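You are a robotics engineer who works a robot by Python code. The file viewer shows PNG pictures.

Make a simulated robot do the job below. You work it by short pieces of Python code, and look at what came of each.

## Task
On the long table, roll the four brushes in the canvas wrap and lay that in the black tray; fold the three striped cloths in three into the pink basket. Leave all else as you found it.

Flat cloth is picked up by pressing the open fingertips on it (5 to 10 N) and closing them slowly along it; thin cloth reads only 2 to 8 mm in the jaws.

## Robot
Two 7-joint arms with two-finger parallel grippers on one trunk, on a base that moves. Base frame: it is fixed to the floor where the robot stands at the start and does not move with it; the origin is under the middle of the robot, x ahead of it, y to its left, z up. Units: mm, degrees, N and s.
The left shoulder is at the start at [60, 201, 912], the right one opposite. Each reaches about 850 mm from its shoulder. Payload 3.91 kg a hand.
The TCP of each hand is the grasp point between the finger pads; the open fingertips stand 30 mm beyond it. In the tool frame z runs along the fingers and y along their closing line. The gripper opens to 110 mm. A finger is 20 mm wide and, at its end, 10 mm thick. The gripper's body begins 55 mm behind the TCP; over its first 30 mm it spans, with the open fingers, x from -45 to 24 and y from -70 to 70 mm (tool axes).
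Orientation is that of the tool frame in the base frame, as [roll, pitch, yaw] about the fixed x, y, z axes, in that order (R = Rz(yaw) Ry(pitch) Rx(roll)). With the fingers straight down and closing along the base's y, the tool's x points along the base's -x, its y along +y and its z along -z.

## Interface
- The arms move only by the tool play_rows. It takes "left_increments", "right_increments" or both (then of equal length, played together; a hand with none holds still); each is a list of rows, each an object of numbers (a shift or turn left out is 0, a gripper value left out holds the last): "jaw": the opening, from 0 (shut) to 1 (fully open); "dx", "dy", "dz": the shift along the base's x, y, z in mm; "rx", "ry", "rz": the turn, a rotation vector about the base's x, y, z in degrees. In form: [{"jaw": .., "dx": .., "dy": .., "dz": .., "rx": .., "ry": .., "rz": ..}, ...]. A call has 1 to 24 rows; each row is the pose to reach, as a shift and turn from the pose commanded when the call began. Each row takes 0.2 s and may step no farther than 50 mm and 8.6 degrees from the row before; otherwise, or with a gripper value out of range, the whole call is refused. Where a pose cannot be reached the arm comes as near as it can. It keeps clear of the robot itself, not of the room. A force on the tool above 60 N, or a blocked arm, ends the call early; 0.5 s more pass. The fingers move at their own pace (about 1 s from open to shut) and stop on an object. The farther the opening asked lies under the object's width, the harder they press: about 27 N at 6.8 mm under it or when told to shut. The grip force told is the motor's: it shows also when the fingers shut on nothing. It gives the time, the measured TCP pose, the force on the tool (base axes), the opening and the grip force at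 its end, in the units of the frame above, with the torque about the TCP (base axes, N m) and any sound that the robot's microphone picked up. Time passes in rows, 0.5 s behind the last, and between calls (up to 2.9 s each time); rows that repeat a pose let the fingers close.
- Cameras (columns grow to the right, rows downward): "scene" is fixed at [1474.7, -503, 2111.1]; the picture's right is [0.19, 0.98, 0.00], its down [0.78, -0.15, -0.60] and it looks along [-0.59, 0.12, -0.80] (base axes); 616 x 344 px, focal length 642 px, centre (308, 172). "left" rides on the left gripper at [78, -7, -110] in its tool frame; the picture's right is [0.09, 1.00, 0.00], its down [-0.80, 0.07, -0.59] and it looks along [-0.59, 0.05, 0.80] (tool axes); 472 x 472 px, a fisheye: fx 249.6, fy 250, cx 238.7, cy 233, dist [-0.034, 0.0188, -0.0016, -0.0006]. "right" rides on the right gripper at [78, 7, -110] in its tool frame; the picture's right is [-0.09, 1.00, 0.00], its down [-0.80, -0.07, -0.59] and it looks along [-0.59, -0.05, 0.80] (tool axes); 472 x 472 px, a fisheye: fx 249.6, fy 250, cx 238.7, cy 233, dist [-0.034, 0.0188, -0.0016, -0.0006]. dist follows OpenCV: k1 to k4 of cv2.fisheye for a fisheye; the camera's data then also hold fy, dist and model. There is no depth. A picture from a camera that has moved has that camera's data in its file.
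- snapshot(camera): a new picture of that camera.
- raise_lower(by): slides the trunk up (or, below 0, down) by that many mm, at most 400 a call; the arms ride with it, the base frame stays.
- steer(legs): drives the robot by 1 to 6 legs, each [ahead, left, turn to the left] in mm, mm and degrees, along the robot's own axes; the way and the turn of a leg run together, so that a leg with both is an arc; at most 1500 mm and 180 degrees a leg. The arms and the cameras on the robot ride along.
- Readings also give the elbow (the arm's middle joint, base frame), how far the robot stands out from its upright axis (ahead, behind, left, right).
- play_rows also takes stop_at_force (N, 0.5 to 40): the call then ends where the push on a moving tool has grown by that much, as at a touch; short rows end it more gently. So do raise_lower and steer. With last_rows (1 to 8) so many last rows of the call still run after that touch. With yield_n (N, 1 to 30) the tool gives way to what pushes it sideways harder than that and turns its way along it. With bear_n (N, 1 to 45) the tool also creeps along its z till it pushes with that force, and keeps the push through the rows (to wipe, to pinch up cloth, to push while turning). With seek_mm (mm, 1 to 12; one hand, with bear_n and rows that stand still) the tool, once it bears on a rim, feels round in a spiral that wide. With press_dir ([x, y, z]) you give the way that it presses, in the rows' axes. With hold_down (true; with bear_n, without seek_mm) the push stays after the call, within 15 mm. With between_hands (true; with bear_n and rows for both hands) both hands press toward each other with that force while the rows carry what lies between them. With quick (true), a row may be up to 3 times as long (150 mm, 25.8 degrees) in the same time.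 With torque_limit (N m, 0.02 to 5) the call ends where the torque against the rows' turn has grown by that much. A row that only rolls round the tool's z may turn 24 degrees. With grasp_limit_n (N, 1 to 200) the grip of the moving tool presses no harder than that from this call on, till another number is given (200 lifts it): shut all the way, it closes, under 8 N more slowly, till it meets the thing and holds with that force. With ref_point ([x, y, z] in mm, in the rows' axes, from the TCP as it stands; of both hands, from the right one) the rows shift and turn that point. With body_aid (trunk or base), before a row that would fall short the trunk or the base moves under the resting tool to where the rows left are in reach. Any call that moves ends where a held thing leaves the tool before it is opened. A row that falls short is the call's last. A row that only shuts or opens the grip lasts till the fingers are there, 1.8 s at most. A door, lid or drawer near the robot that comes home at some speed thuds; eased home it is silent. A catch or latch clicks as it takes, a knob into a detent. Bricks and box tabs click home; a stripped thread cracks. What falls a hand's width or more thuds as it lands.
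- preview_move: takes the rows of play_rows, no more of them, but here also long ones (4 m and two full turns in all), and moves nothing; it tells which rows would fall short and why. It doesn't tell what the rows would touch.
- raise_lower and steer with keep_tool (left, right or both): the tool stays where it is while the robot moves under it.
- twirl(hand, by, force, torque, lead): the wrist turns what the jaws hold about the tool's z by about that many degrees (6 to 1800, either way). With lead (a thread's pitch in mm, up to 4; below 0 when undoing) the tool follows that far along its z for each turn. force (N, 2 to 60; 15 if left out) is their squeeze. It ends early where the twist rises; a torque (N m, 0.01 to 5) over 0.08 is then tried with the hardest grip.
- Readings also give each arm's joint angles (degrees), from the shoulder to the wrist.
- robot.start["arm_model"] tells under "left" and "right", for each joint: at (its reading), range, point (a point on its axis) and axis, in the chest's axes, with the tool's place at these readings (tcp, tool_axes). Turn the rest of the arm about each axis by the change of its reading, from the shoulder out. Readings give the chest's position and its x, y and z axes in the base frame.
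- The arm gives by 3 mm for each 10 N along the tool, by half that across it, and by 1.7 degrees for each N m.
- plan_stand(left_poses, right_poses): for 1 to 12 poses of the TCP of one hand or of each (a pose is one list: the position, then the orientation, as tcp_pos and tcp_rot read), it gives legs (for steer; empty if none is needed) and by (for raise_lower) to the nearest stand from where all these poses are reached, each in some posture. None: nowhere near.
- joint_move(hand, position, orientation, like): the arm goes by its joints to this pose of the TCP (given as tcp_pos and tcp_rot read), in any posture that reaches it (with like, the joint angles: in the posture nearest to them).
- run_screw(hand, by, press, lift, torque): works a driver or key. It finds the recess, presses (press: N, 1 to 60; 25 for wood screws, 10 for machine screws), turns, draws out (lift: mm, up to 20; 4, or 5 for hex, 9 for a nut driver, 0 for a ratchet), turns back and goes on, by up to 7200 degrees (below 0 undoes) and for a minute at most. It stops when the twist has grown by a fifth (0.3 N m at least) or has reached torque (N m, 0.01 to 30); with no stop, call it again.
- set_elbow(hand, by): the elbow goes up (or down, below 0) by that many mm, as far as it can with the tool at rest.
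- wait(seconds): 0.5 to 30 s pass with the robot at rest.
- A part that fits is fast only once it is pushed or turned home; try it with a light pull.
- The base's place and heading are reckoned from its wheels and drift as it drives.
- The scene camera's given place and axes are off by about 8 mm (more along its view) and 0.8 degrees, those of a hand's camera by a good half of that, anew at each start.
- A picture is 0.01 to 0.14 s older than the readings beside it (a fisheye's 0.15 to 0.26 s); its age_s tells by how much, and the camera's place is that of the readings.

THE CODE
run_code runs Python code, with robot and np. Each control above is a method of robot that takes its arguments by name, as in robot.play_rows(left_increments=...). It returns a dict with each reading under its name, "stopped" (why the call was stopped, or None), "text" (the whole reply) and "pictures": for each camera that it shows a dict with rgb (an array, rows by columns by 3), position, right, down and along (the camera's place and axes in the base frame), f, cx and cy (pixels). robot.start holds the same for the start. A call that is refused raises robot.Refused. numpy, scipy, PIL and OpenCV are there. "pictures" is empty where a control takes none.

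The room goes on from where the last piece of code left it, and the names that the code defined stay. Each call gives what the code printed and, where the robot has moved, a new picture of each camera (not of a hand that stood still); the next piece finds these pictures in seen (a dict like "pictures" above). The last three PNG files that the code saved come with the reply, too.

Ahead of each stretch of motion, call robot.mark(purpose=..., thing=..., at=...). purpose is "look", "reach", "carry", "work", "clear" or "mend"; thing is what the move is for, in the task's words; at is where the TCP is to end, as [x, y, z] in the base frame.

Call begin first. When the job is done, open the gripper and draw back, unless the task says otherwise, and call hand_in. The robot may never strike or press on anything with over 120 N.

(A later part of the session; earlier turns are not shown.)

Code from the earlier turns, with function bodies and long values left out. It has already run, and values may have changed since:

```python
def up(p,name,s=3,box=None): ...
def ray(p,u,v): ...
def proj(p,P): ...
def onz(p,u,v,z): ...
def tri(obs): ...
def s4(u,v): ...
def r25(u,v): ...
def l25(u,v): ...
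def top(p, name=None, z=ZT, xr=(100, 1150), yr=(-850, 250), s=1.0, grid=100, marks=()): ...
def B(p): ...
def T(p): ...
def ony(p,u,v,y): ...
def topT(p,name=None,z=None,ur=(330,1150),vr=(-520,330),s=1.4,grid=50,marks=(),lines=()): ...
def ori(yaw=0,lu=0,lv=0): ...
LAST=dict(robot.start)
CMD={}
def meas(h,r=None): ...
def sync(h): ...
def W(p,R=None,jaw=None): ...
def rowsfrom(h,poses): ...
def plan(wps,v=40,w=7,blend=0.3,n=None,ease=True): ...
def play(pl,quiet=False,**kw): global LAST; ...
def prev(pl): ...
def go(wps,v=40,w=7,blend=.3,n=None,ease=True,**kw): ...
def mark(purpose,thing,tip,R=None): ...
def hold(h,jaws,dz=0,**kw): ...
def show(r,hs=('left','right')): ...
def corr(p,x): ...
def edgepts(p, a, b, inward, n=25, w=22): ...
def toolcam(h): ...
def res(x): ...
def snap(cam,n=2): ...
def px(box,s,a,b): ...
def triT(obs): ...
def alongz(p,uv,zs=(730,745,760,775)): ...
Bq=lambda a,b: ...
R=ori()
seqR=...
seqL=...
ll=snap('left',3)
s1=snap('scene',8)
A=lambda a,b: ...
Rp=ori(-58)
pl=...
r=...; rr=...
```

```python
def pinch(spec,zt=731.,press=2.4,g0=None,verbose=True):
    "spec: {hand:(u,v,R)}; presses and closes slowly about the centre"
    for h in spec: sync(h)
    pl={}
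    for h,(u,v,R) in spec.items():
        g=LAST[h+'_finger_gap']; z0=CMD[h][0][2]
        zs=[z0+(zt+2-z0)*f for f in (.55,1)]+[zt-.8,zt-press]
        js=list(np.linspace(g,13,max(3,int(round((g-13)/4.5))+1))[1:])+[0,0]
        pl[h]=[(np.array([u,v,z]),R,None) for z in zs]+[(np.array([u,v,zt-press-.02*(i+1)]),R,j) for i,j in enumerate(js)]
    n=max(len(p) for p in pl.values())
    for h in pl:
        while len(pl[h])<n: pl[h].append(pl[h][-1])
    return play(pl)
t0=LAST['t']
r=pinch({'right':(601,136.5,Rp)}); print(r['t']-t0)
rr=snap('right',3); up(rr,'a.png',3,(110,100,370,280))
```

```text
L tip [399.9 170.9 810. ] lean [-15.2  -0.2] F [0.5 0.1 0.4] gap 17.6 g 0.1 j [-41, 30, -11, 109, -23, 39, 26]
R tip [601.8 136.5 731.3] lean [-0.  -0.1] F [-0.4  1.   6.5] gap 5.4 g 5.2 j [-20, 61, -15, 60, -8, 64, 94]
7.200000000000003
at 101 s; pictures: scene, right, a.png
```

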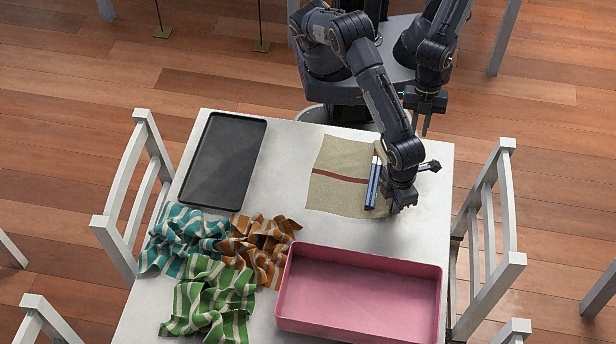

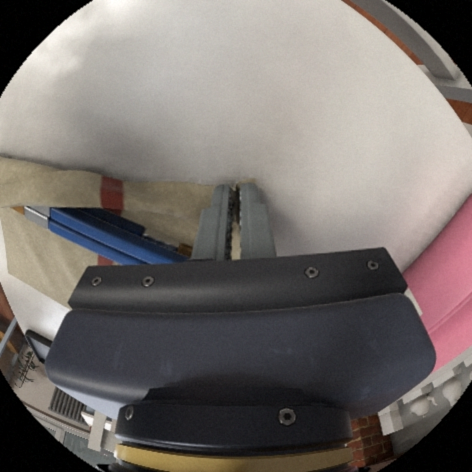

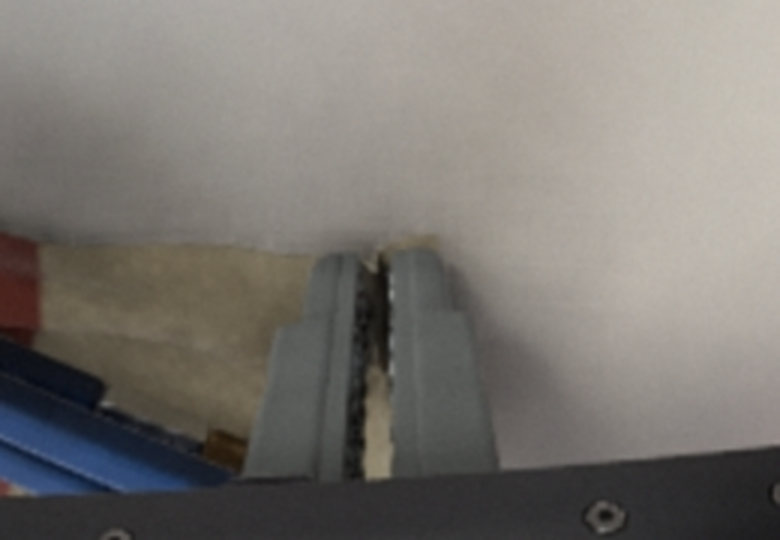

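```python
mark('work','canvas wrap',[610,47,762],ori(-90,0,-60))
pl=plan({'right':[W([602,134,748],ori(-62,0,-3)),W([604,124,769],ori(-70,0,-12)),W([607,106,783],ori(-78,0,-25)),W([609,86,788],ori(-85,0,-38)),W([610,66,781],ori(-90,0,-50)),W([611,51,768],ori(-90,0,-57)),W([611,47,762],ori(-90,0,-60))]},v=12,w=6,blend=.2)
r=prev(pl)
if 'every row' in r['text']:
    r=play(pl); s1=snap('scene',4); rr=snap('right',3); ll=snap('left',3)
    up(s1,'a.png',6,(300,130,430,235)); up(rr,'b.png',2.5,(0,80,370,290)); up(ll,'c.png',4,(60,100,230,290))
```

```text
preview 15 rows: every row is in reach
L tip [400.3 170.2 810. ] lean [-15.2  -0.2] F [0.5 0.1 0.3] gap 17.6 g 0.0 j [-41, 30, -11, 109, -23, 39, 26]
R tip [611.8  46.5 762. ] lean [  0.1 -60.2] F [-0.6  0.4  1.8] gap 1.9 g 27.3 j [31, 48, 17, 84, 39, 50, 61]
at 105 s; pictures: scene, right, a.png, b.png, c.png
```

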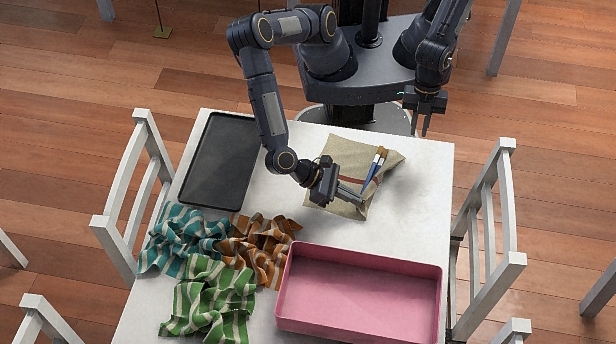

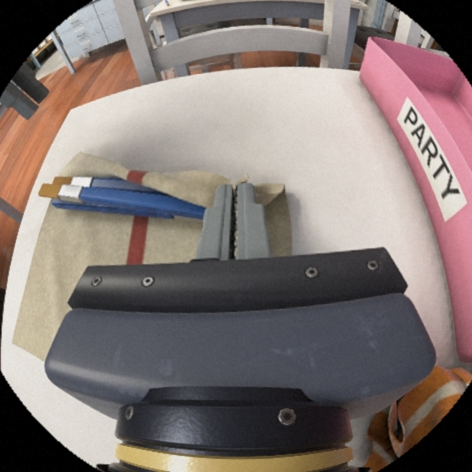

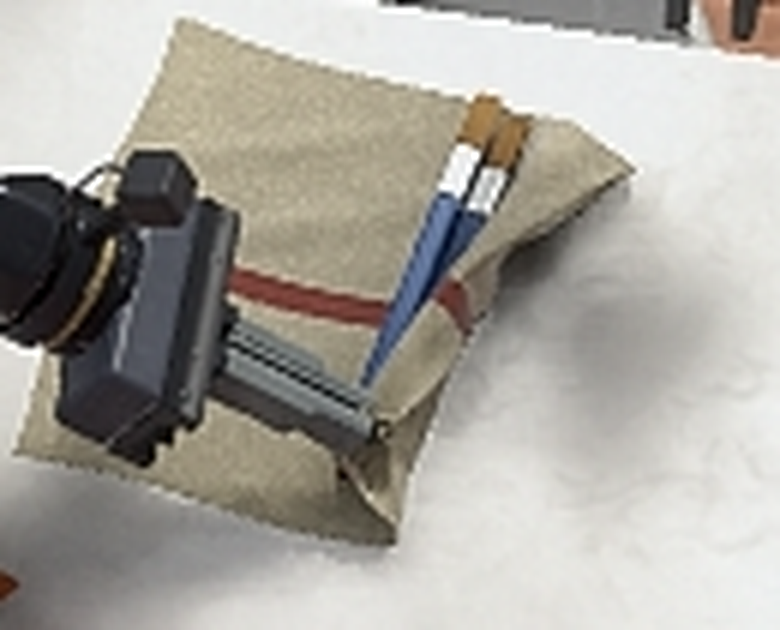

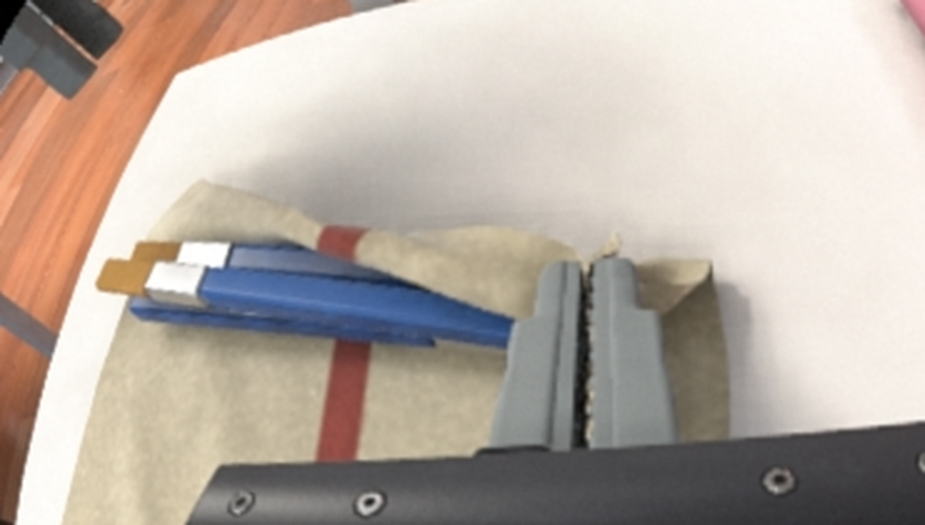

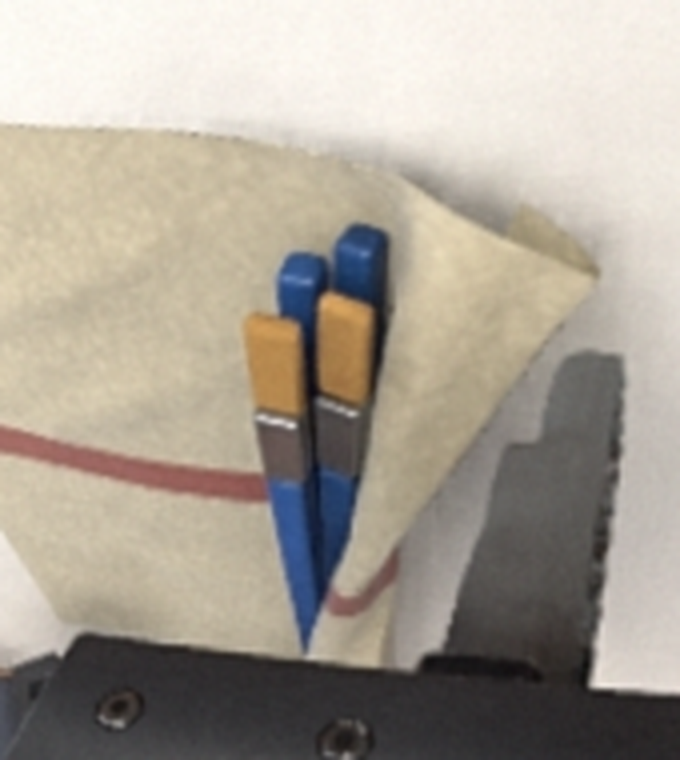

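```python
A=lambda a,b:(s1,px((300,130),6,a,b)); Lq=lambda a,b:(ll,px((60,100),4,a,b)); Bq=lambda a,b:(rr,px((0,80),2.5,a,b))
print('upper right head',triT([A(487,97),Lq(273,316)]),'upper left head',triT([A(517,116),Lq(344,297)]))
print('upper right ferrule end',triT([A(451,197),Lq(283,480)]),'upper left',triT([A(483,211),Lq(337,476)]))
print('lower ends',alongz(ll,Lq(304,263)[1],(743,)),alongz(ll,Lq(365,235)[1],(743,)))
print('near corner crease',triT([A(634,170),Lq(598,276)]),'hem corner',alongz(ll,Lq(523,202)[1],(731,740)))
print('far fold',triT([A(397,545),Bq(712,262)]))
up(rr,'a.png',6,(130,155,300,250)); up(s1,'b.png',14,(340,165,400,228))
```

```text
upper right head (array([424.4,  79.4, 766.7]), [0.5, 0.5]) upper left head (array([425.5,  94. , 758. ]), [0.4, 0.4])
upper right ferrule end (array([483.2,  69.1, 765.2]), [0.7, 0.7]) upper left (array([484.9,  83.7, 761.1]), [1.0, 1.0])
lower ends [[428.0, 79.0, 743.0]] [[419.0, 96.0, 743.0]]
near corner crease (array([430.7, 150.4, 738.9]), [0.4, 0.4]) hem corner [[416.0, 132.0, 731.0], [410.0, 134.0, 740.0]]
far fold (array([648.9,  70.6, 732.9]), [1.0, 1.0])
at 105 s; pictures: a.png, b.png
```

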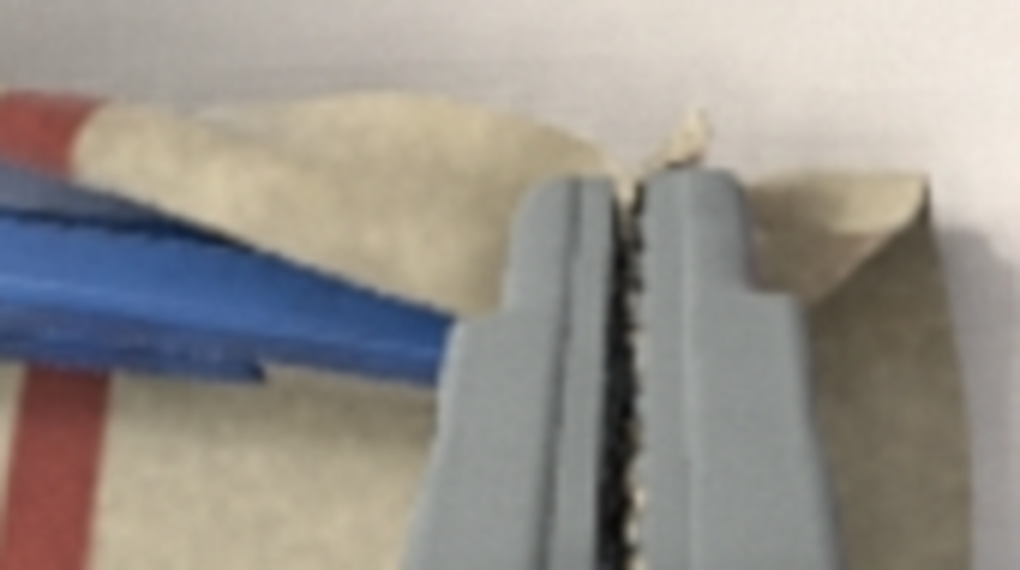

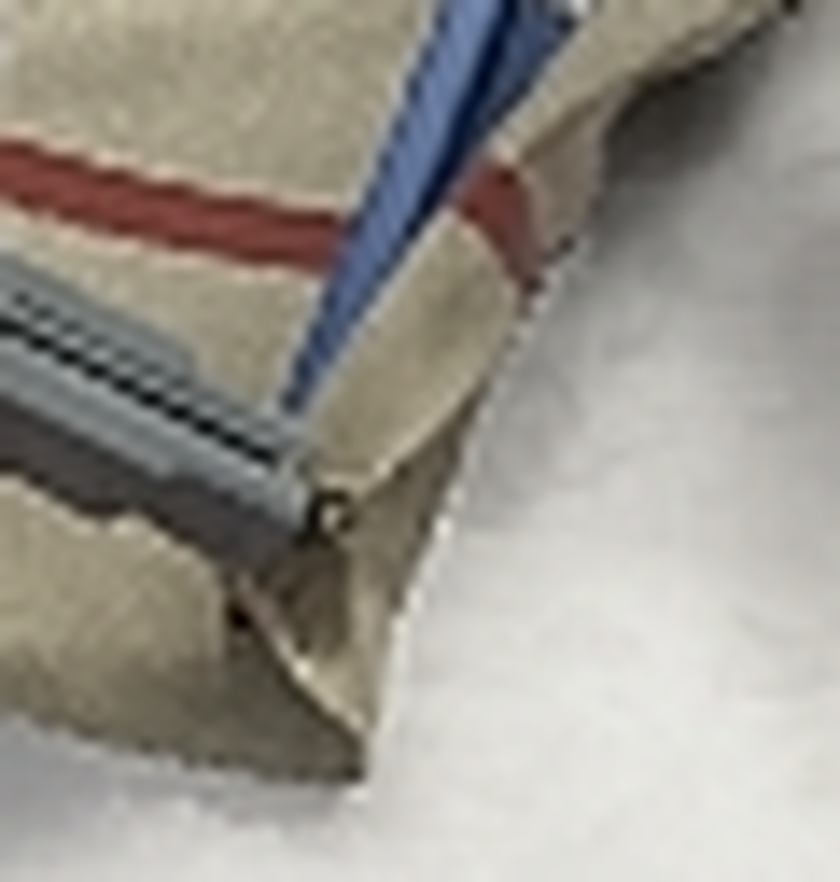

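```python
def curve3d(pa,A_,pb,B_,n=6):
    # intersect rays of polyline A (camera a) with the surface swept by polyline B (camera b)
    out=[]; B_=np.array(B_,float); Bs=np.concatenate([np.linspace(B_[i],B_[i+1],60) for i in range(len(B_)-1)])
    for uv in A_:
        best=min(((tri([(pa,*uv),(pb,*w)])) for w in Bs),key=lambda t:t[1][0]); out.append((T(best[0]).round(1).tolist(),best[1][0]))
    return out
print(curve3d(ll,[Lq(*q)[1] for q in [(598,276),(545,340),(490,420),(440,490),(400,545)]],s1,[A(*q)[1] for q in [(634,170),(590,198),(540,232),(500,255),(470,320)]]))
up(s1,'a.png',16,(365,138,415,190)); up(ll,'b.png',8,(125,130,220,270))
```

```text
[([430.7, 150.4, 738.9], 0.4), ([447.3, 138.8, 744.6], 0.1), ([468.9, 125.1, 752.2], 0.0), ([490.6, 110.7, 758.6], 0.0), ([508.2, 98.1, 765.0], 0.0)]
at 105 s; pictures: a.png, b.png
```

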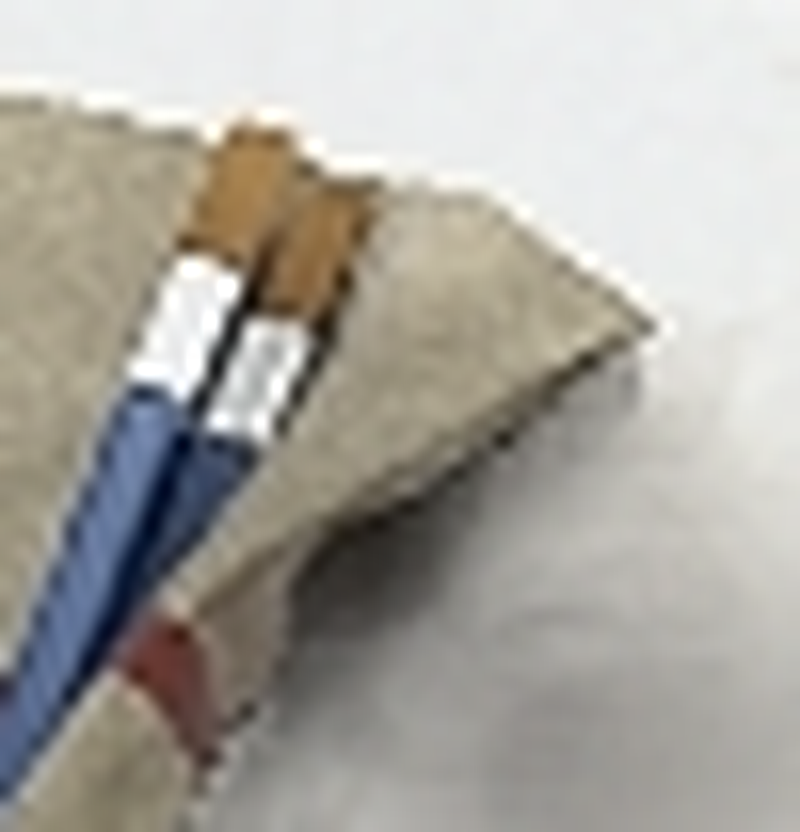

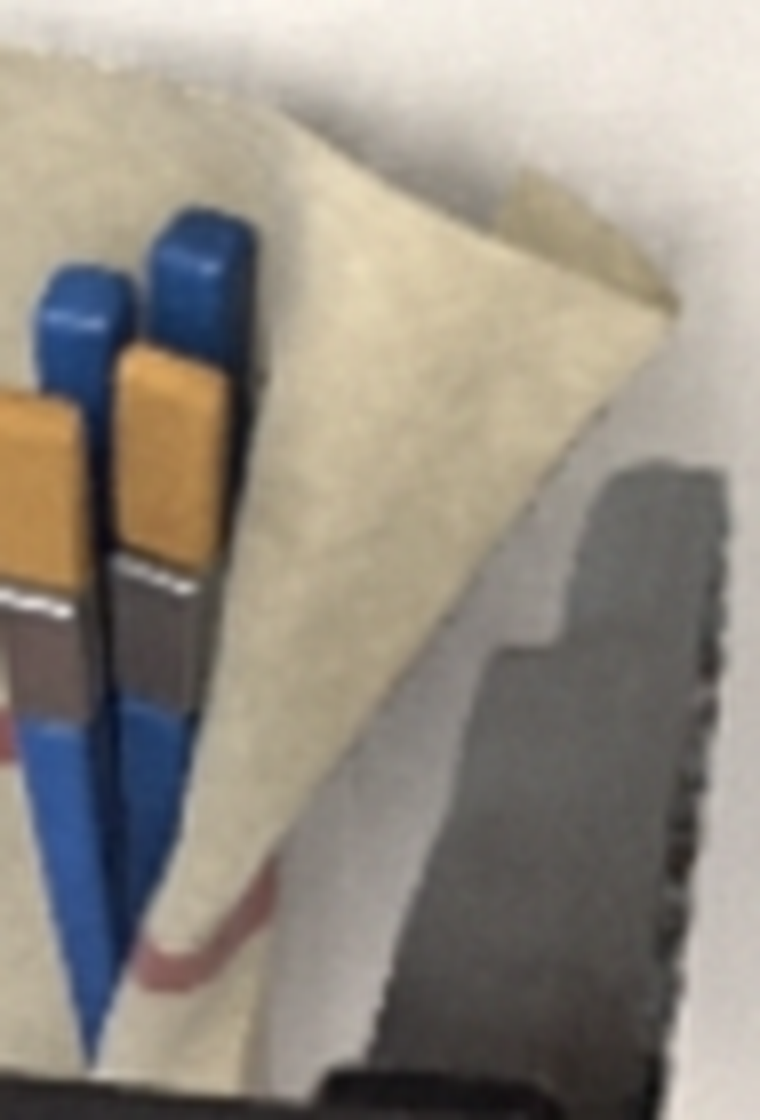

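```python
def byfinger(C,R,gap,side=1): return np.array(C,float)-side*gap/2*R.apply([0,1,0])
mark('work','canvas wrap',[455,80,790])
sync('left');sync('right')
Rs=ori(-12,-20,38); g=56; pR=CMD['right'][0].copy()
pl=plan({'left':[W(byfinger([450,175,775],Rs,g),Rs,g),W(byfinger([462,152,745],Rs,g)),W(byfinger([461,143,741.5],Rs,g))],
         'right':[W(pR+[0,0,1]),W(pR+[0,1,3]),W(pR+[0,1,3])]},v=22,w=7,blend=.2)
r=prev(pl)
if 'every row' in r['text']:
    play(pl,quiet=True)
    r=go({'left':[W(byfinger(c,Rs,g)) for c in ([460,123,741.5],[459,124,752],[457,121,764],[454,110,773],[452,99,777])]},v=8,blend=.15)
    s1=snap('scene',4); rr=snap('right',3); ll=snap('left',3)
    up(s1,'a.png',6,(300,110,470,235)); up(rr,'b.png',3,(0,100,330,290)); up(ll,'c.png',3,(80,60,380,290))
```

```text
preview 10 rows: every row is in reach
L tip [442.9  77.1 791.7] lean [-23.2  39.7] F [-2.7  0.5  1.5] gap 56.0 g 0.1 j [-2, 42, 25, 107, 9, 22, -22]
R tip [611.3  47.4 764.8] lean [  0.2 -60.3] F [-0.4  0.4  0.1] gap 1.9 g 27.3 j [31, 48, 17, 84, 40, 50, 61]
at 110 s; pictures: scene, left, a.png, b.png, c.png
```

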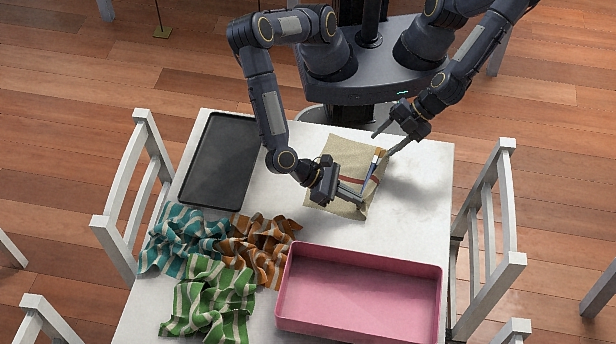

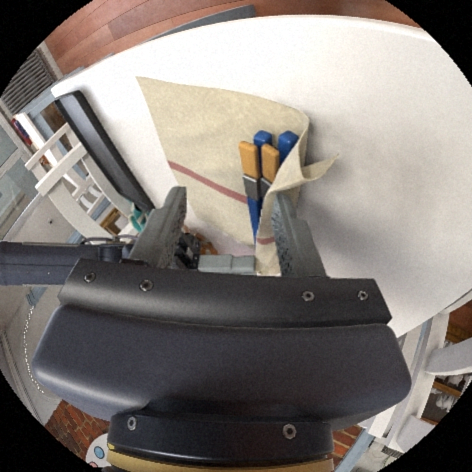

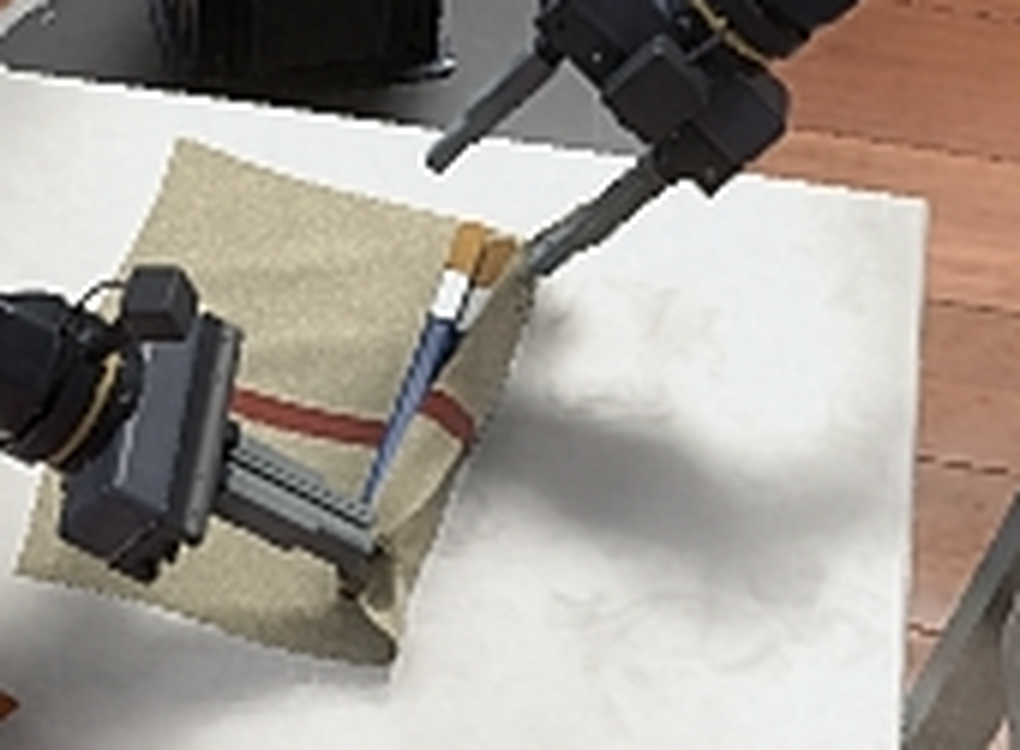

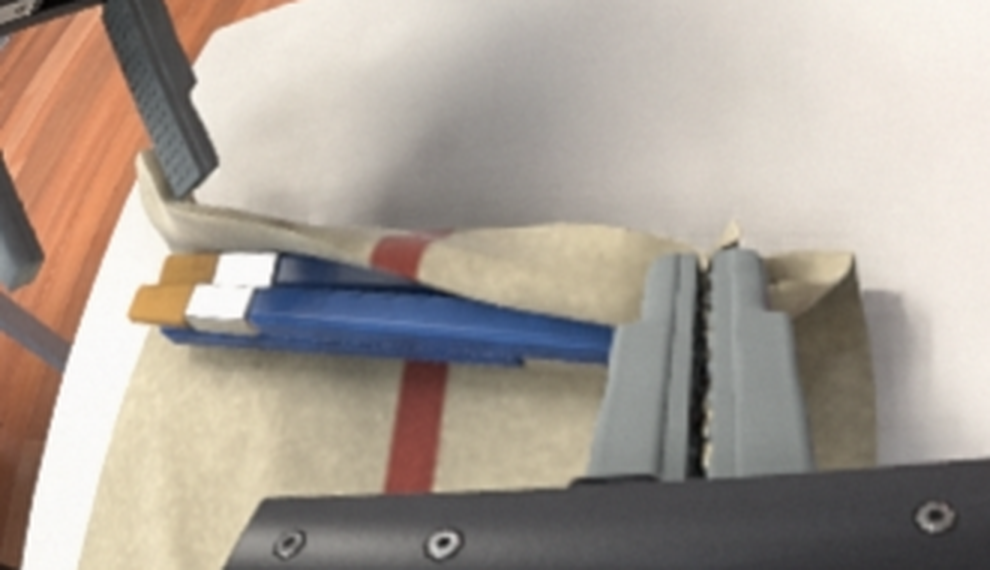

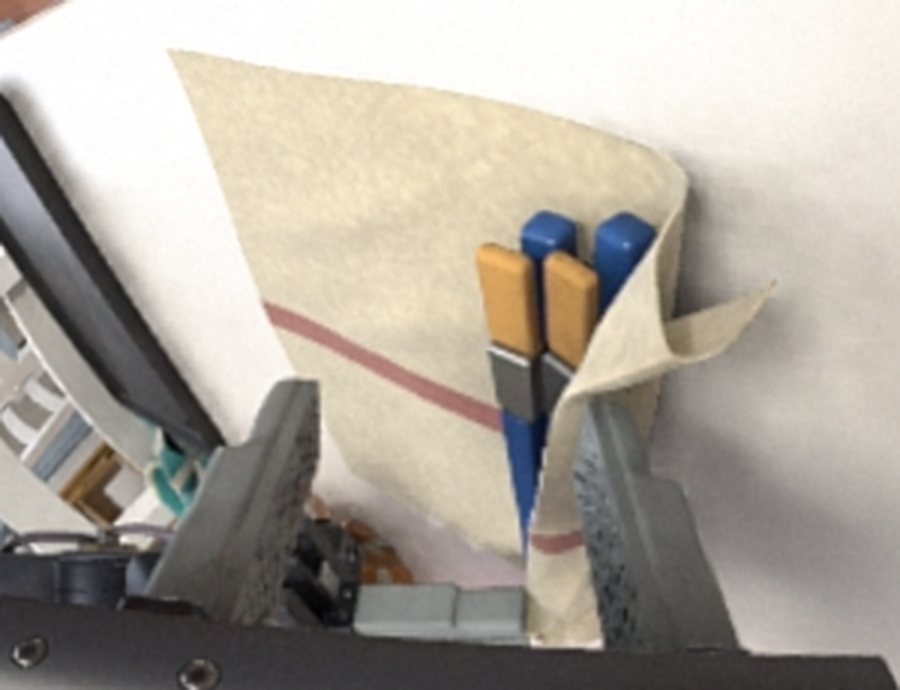

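```python
RL=ori(-8,-28,0)
pl=plan({'left':[W(byfinger([452,100,773],Rs,g),Rs),W(byfinger([451,92,769],ori(-11,-23,26),g),ori(-11,-23,26)),W(byfinger([450,82,765.5],ori(-10,-26,12),g),ori(-10,-26,12)),W(byfinger([449,72,764],RL,g),RL)]},v=8,w=6,blend=.15)
r=prev(pl)
if 'every row' in r['text']:
    r=play(pl)
    s1=snap('scene',4); rr=snap('right',3); ll=snap('left',3)
    up(s1,'a.png',6,(300,110,430,235)); up(rr,'b.png',3,(0,100,330,290)); up(ll,'c.png',4,(130,90,340,290))
```

```text
preview 9 rows: every row is in reach
L tip [445.3  44.1 762. ] lean [-27.8   0.4] F [0.7 0.4 1. ] gap 56.0 g 0.0 j [-71, 51, -32, 106, -3, 17, 20]
R tip [611.5  47.2 764.8] lean [  0.2 -60.3] F [-0.2  1.   0.8] gap 1.9 g 27.0 j [31, 48, 17, 84, 40, 50, 61]
at 112 s; pictures: scene, left, a.png, b.png, c.png
```

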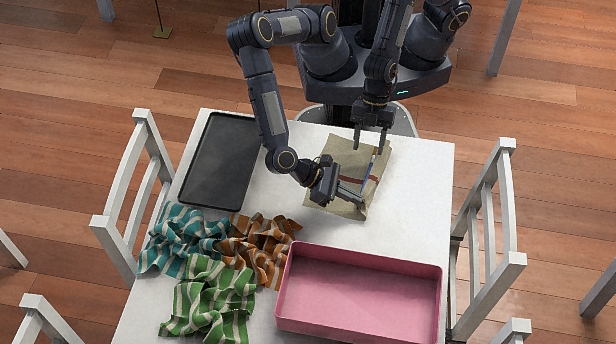

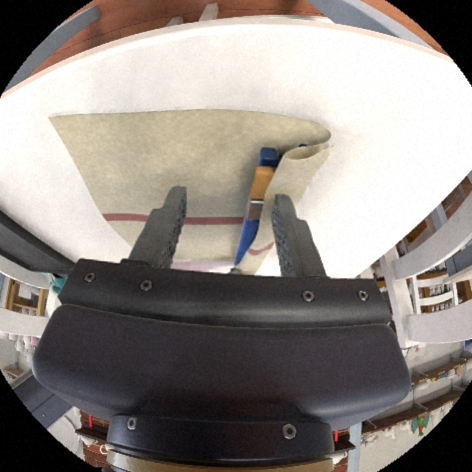

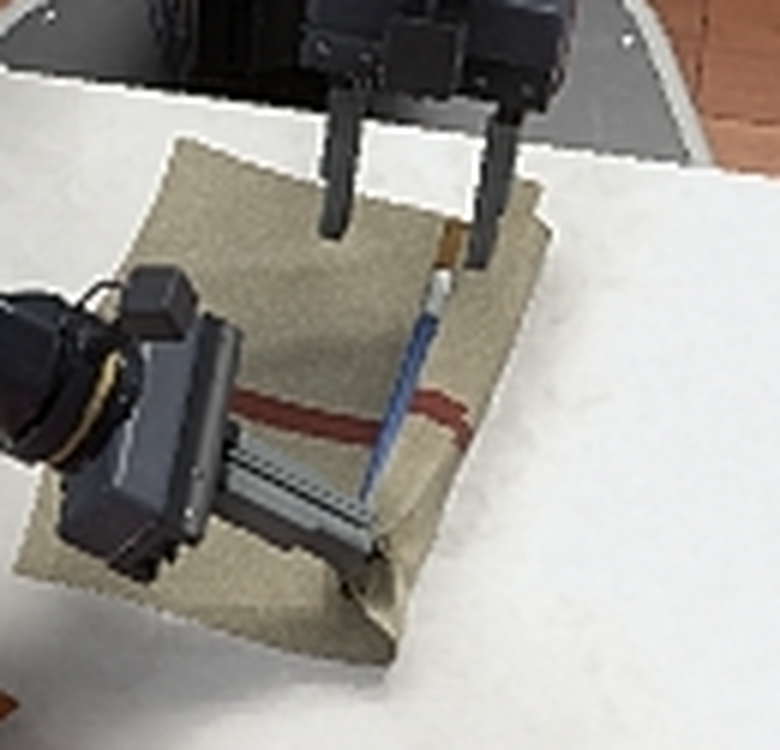

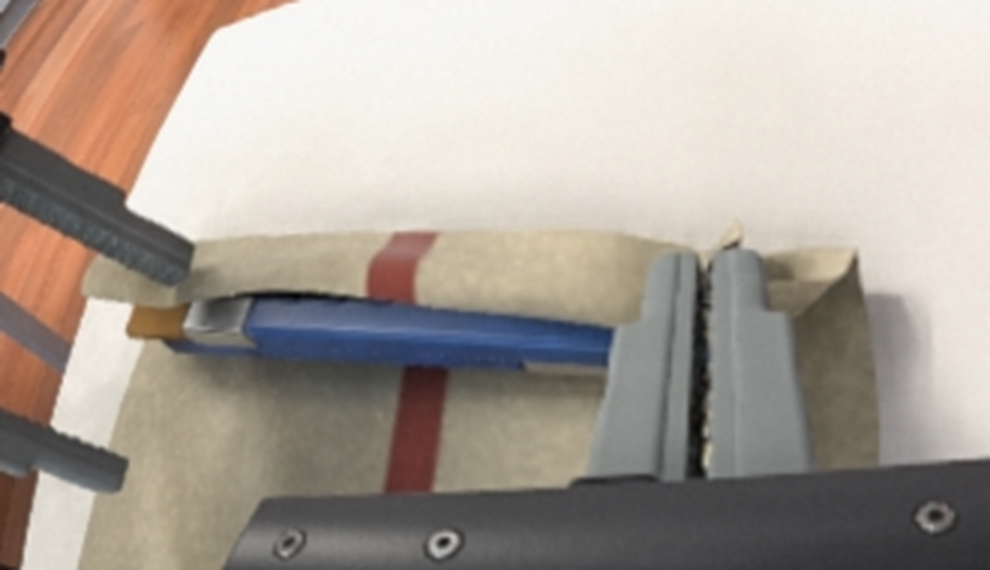

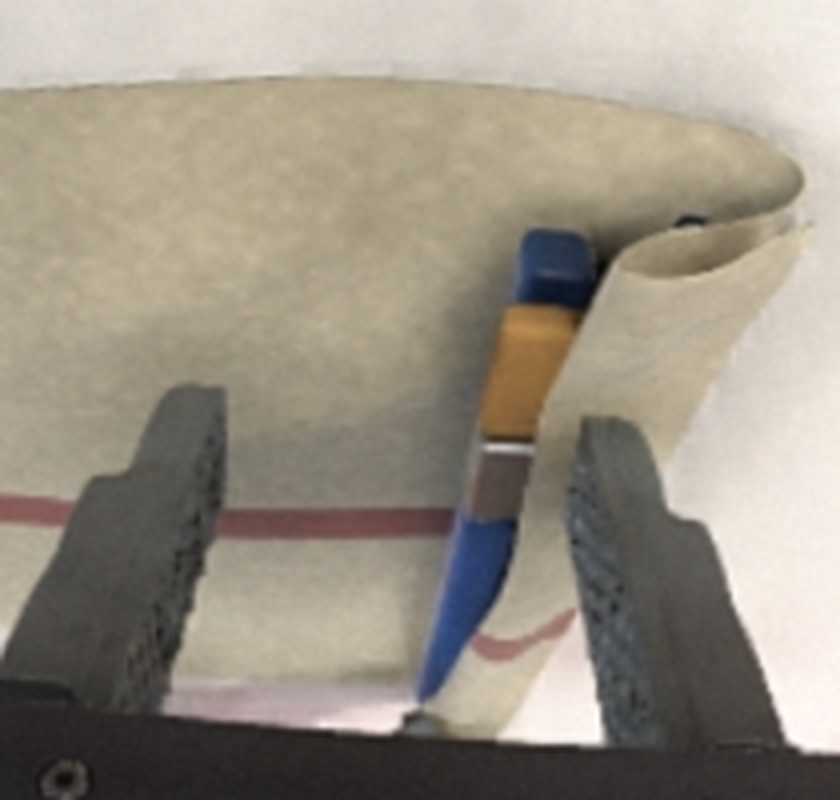

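```python
A=lambda a,b:(s1,px((300,110),6,a,b)); Lq=lambda a,b:(ll,px((130,90),4,a,b)); Bq=lambda a,b:(rr,px((0,100),3,a,b))
print('hem corner',triT([A(542,185),Lq(812,228)]))
print('stripe edge',triT([Lq(578,612),Bq(415,233)]),triT([A(468,420),Bq(415,233)]))
print('stripe crease',triT([Lq(478,645),Bq(390,297),A(416,402)]))
print('edge line',curve3d(rr,[Bq(*q)[1] for q in [(230,238),(320,233),(415,233),(520,231),(610,232),(660,246)]],ll,[Lq(*q)[1] for q in [(812,228),(735,355),(665,480),(578,612),(530,690),(495,738)]]))
print('upper right',triT([Lq(540,310),Bq(128,315)]),triT([Lq(495,515),Bq(250,312),A(430,318)]))
print('lower ends',alongz(ll,Lq(555,250)[1],(743,)),alongz(ll,Lq(690,222)[1],(743,)))
up(ll,'a.png',8,(240,120,345,275)); up(s1,'b.png',14,(355,130,400,225))
```

```text
hem corner (array([396.4, 101.5, 762.2]), [0.0, 0.0])
stripe edge (array([531.3,  81.2, 755.8]), [1.6, 1.6]) (array([527.9,  84.1, 750.1]), [0.3, 0.3])
stripe crease (array([531.7,  57.9, 762.7]), [1.5, 2.9, 2.5])
edge line [([429.1, 118.1, 728.0], 1.1), ([454.3, 132.1, 702.9], 0.4), ([482.7, 147.3, 674.1], 0.2), ([537.0, 127.9, 689.1], 0.0), ([570.5, 126.5, 684.2], 0.0), ([575.0, 196.1, 579.4], 0.9)]
upper right (array([420.3,  67.8, 756.7]), [0.5, 0.5]) (array([480.1,  60.9, 757.3]), [0.6, 0.5, 0.4])
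lower ends [[421.0, 71.0, 743.0]] [[415.0, 91.0, 743.0]]
at 112 s; pictures: a.png, b.png
```

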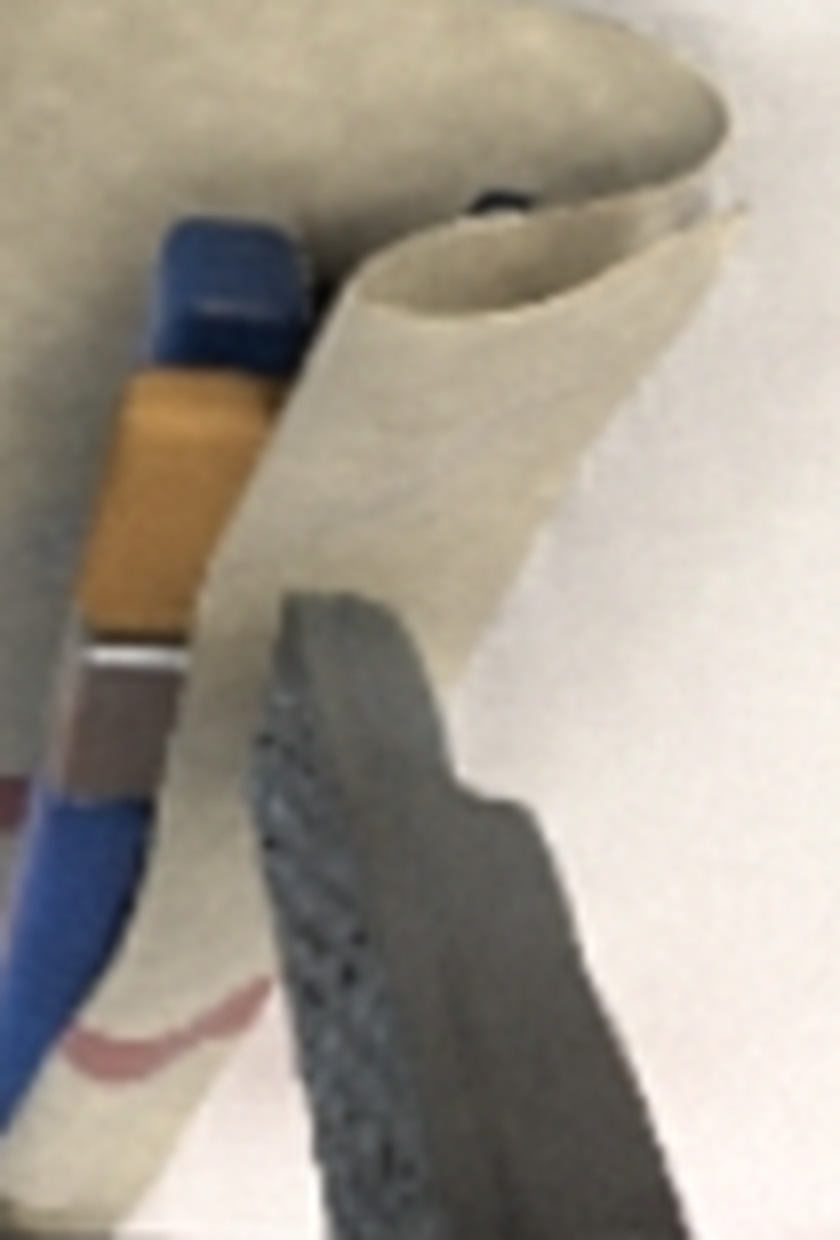

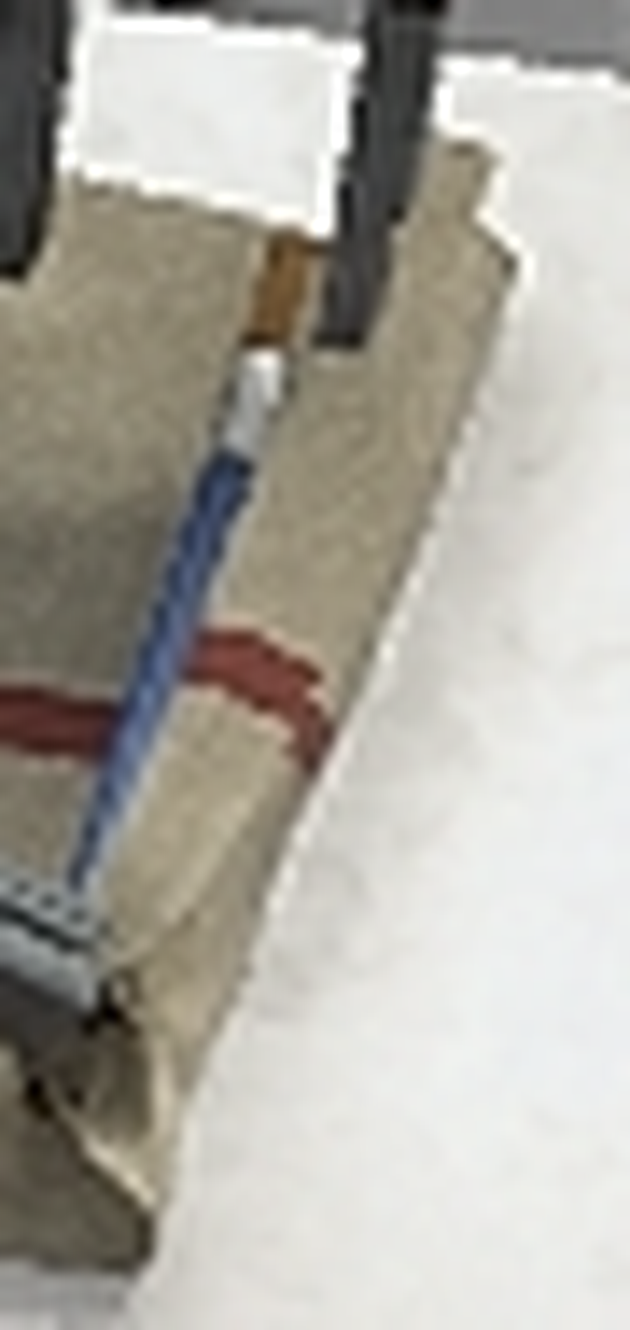

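```python
mark('mend','canvas wrap',[411,85,768])
sync('left'); Rs=ori(-7,-8,46); g=30
pl=plan({'left':[W([440,52,776],ori(-8,-24,8),50),W([420,90,788],ori(-7,-14,30),g),W(byfinger([412,120,765],Rs,g),Rs),W(byfinger([412,112,755.5],Rs,g))]},v=18,w=7,blend=.2)
r=prev(pl)
if 'every row' in r['text']:
    r=play(pl)
    s1=snap('scene',4); rr=snap('right',3); ll=snap('left',3)
    up(s1,'a.png',10,(350,110,430,195)); up(rr,'b.png',5,(0,120,170,240)); up(ll,'c.png',5,(160,110,320,270))
```

```text
preview 10 rows: every row is in reach
L tip [409.2 102.3 765.8] lean [-10.4  46.2] F [-4.   0.7  1.7] gap 30.1 g 0.1 j [2, 44, 20, 104, 23, 38, -33]
R tip [611.4  47.5 764.8] lean [  0.2 -60.2] F [-0.2  0.7  0.4] gap 1.9 g 27.1 j [31, 47, 17, 84, 40, 50, 61]
at 114 s; pictures: scene, left, a.png, b.png, c.png
```

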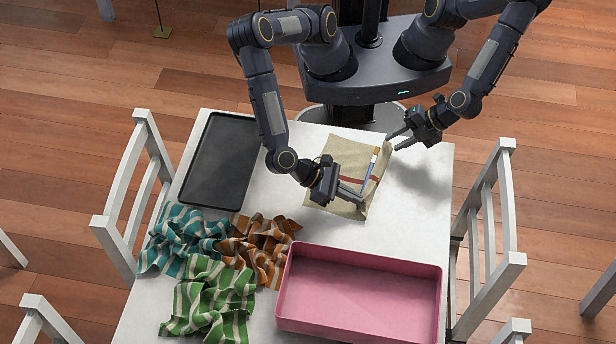

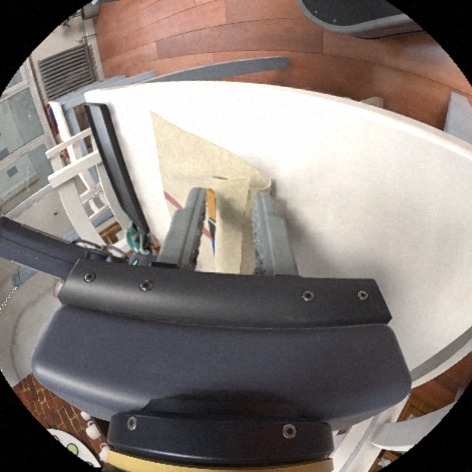

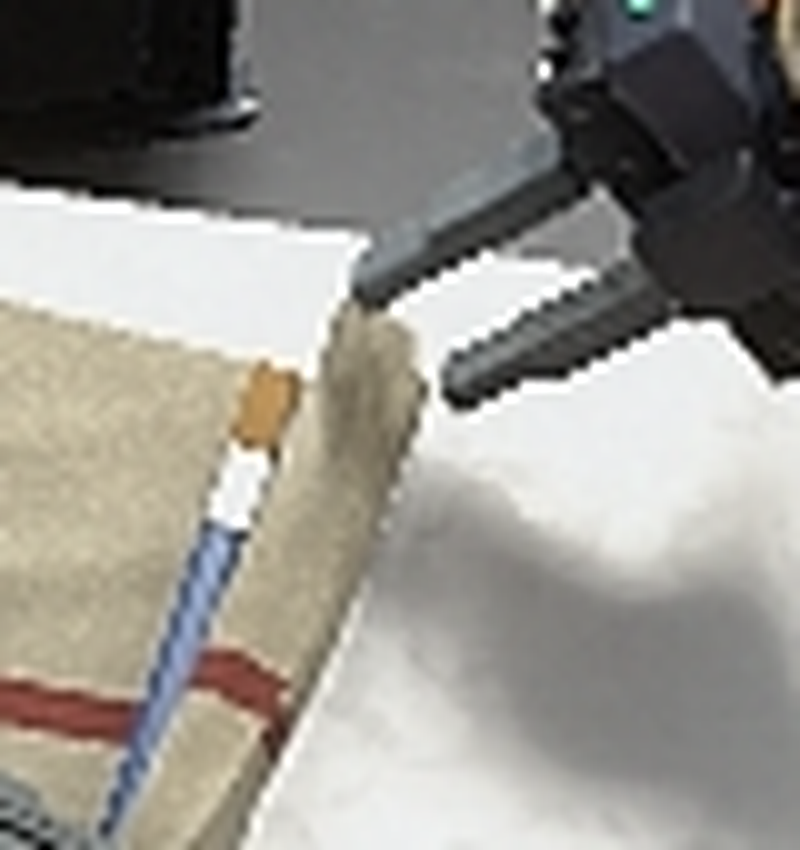

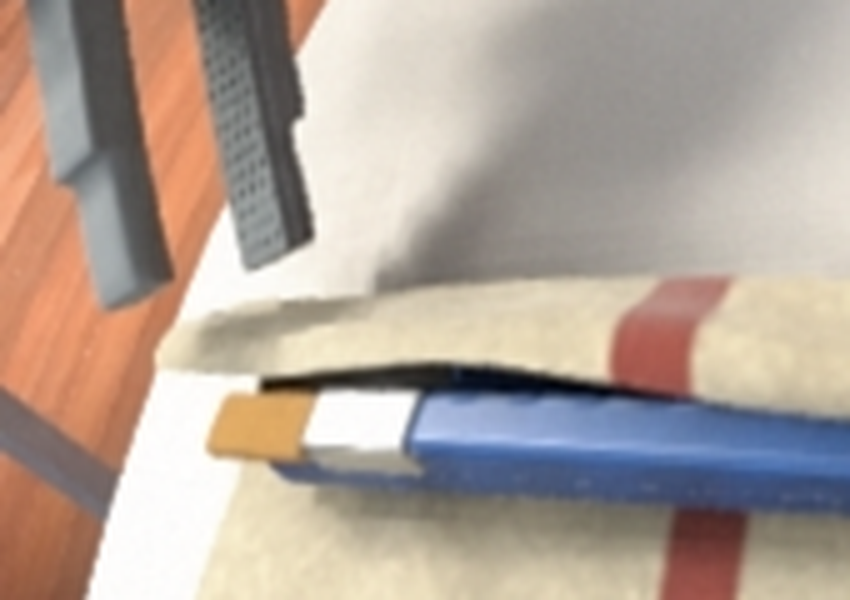

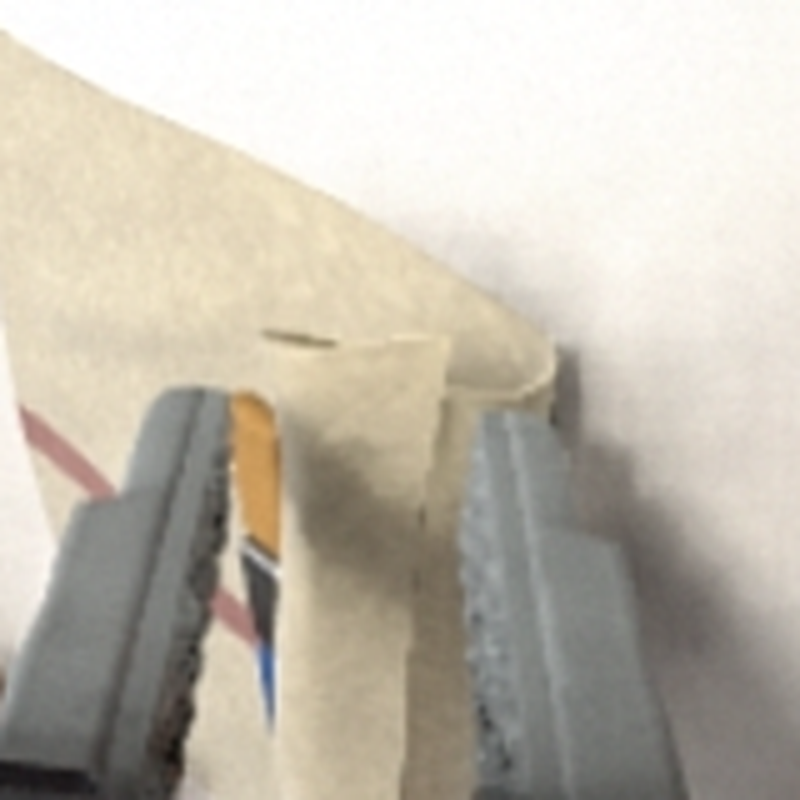

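```python
A=lambda a,b:(s1,px((350,110),10,a,b)); Lq=lambda a,b:(ll,px((160,110),5,a,b))
c,e=triT([A(412,322),Lq(447,338)]); print('hem corner',c,e, alongz(ll,Lq(430,460)[1],(756,760,764)))
seq=[([412,105,755],g),([412,98,754.5],g),([412,91,755],g),([412,87,757],g),([412,86,761],g),([412,86,765],g)]
r=play({'left':[(byfinger(c,Rs,gg),Rs,None) for c,gg in seq]})
ll=snap('left',3); rr=snap('right',3); up(rr,'b.png',5,(0,120,170,240)); up(ll,'c.png',5,(160,110,320,270))
```

```text
hem corner [395.1 106.5 753.2] [2.5, 2.5] [[414.0, 108.0, 756.0], [410.0, 112.0, 760.0], [405.0, 116.0, 764.0]]
L tip [409.3  76.  775.2] lean [-10.4  46.1] F [-3.9  0.4  1.6] gap 30.1 g 0.1 j [-2, 44, 20, 105, 23, 36, -30]
R tip [611.3  47.4 764.8] lean [  0.2 -60.3] F [0.1 0.8 0.5] gap 1.9 g 26.8 j [31, 48, 17, 84, 40, 50, 61]
at 116 s; pictures: scene, left, b.png, c.png
```

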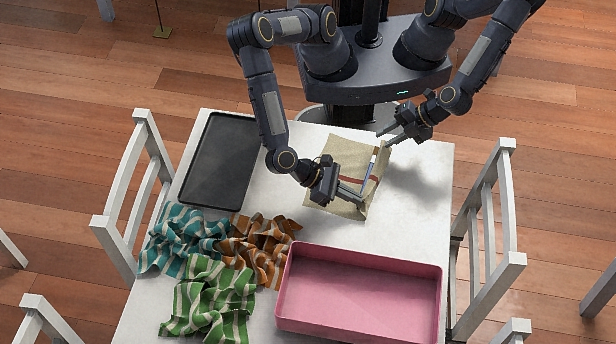

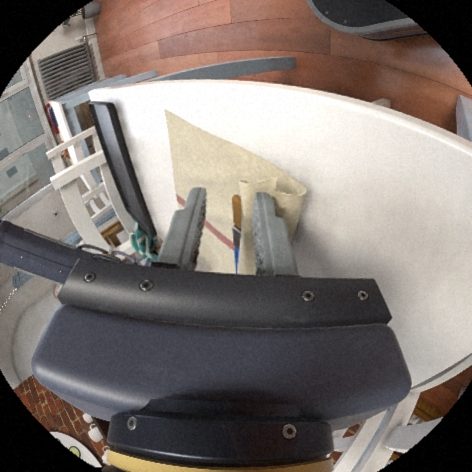

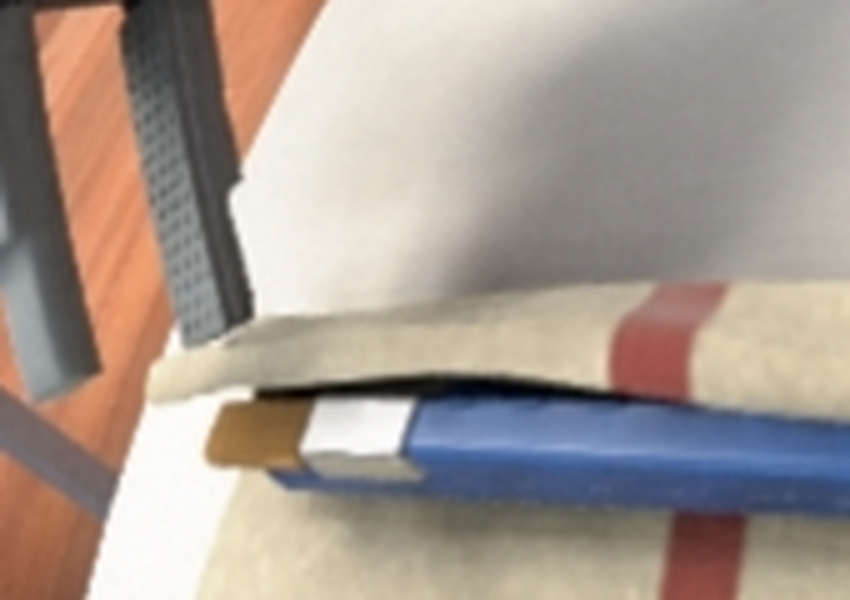

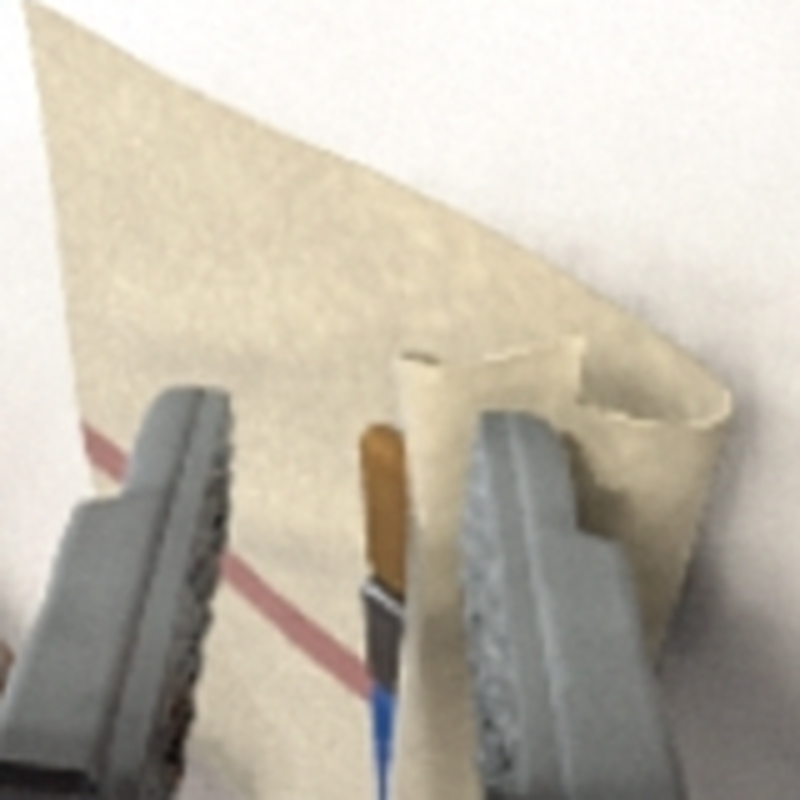

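```python
sync('right'); Rr_=ori(-94,0,-62)
r=go({'right':[W([612,52,778],ori(-92,0,-61)),W([613,60,790],Rr_),W([613,65,797],Rr_)]},v=8,blend=.15)
s1=snap('scene',5); rr=snap('right',3); ll=snap('left',3)
up(s1,'a.png',10,(335,125,415,230)); up(rr,'b.png',3,(0,100,330,290)); up(ll,'c.png',4,(160,110,320,280))
```

```text
L tip [409.4  75.8 775.3] lean [-10.4  46.1] F [-3.8  0.4  1.4] gap 30.1 g 0.1 j [-2, 44, 20, 105, 23, 36, -30]
R tip [612.7  65.2 797.2] lean [ -0.1 -61.6] F [-0.2  0.5  0.2] gap 1.9 g 27.0 j [28, 45, 17, 84, 41, 51, 68]
at 118 s; pictures: scene, right, a.png, b.png, c.png
```

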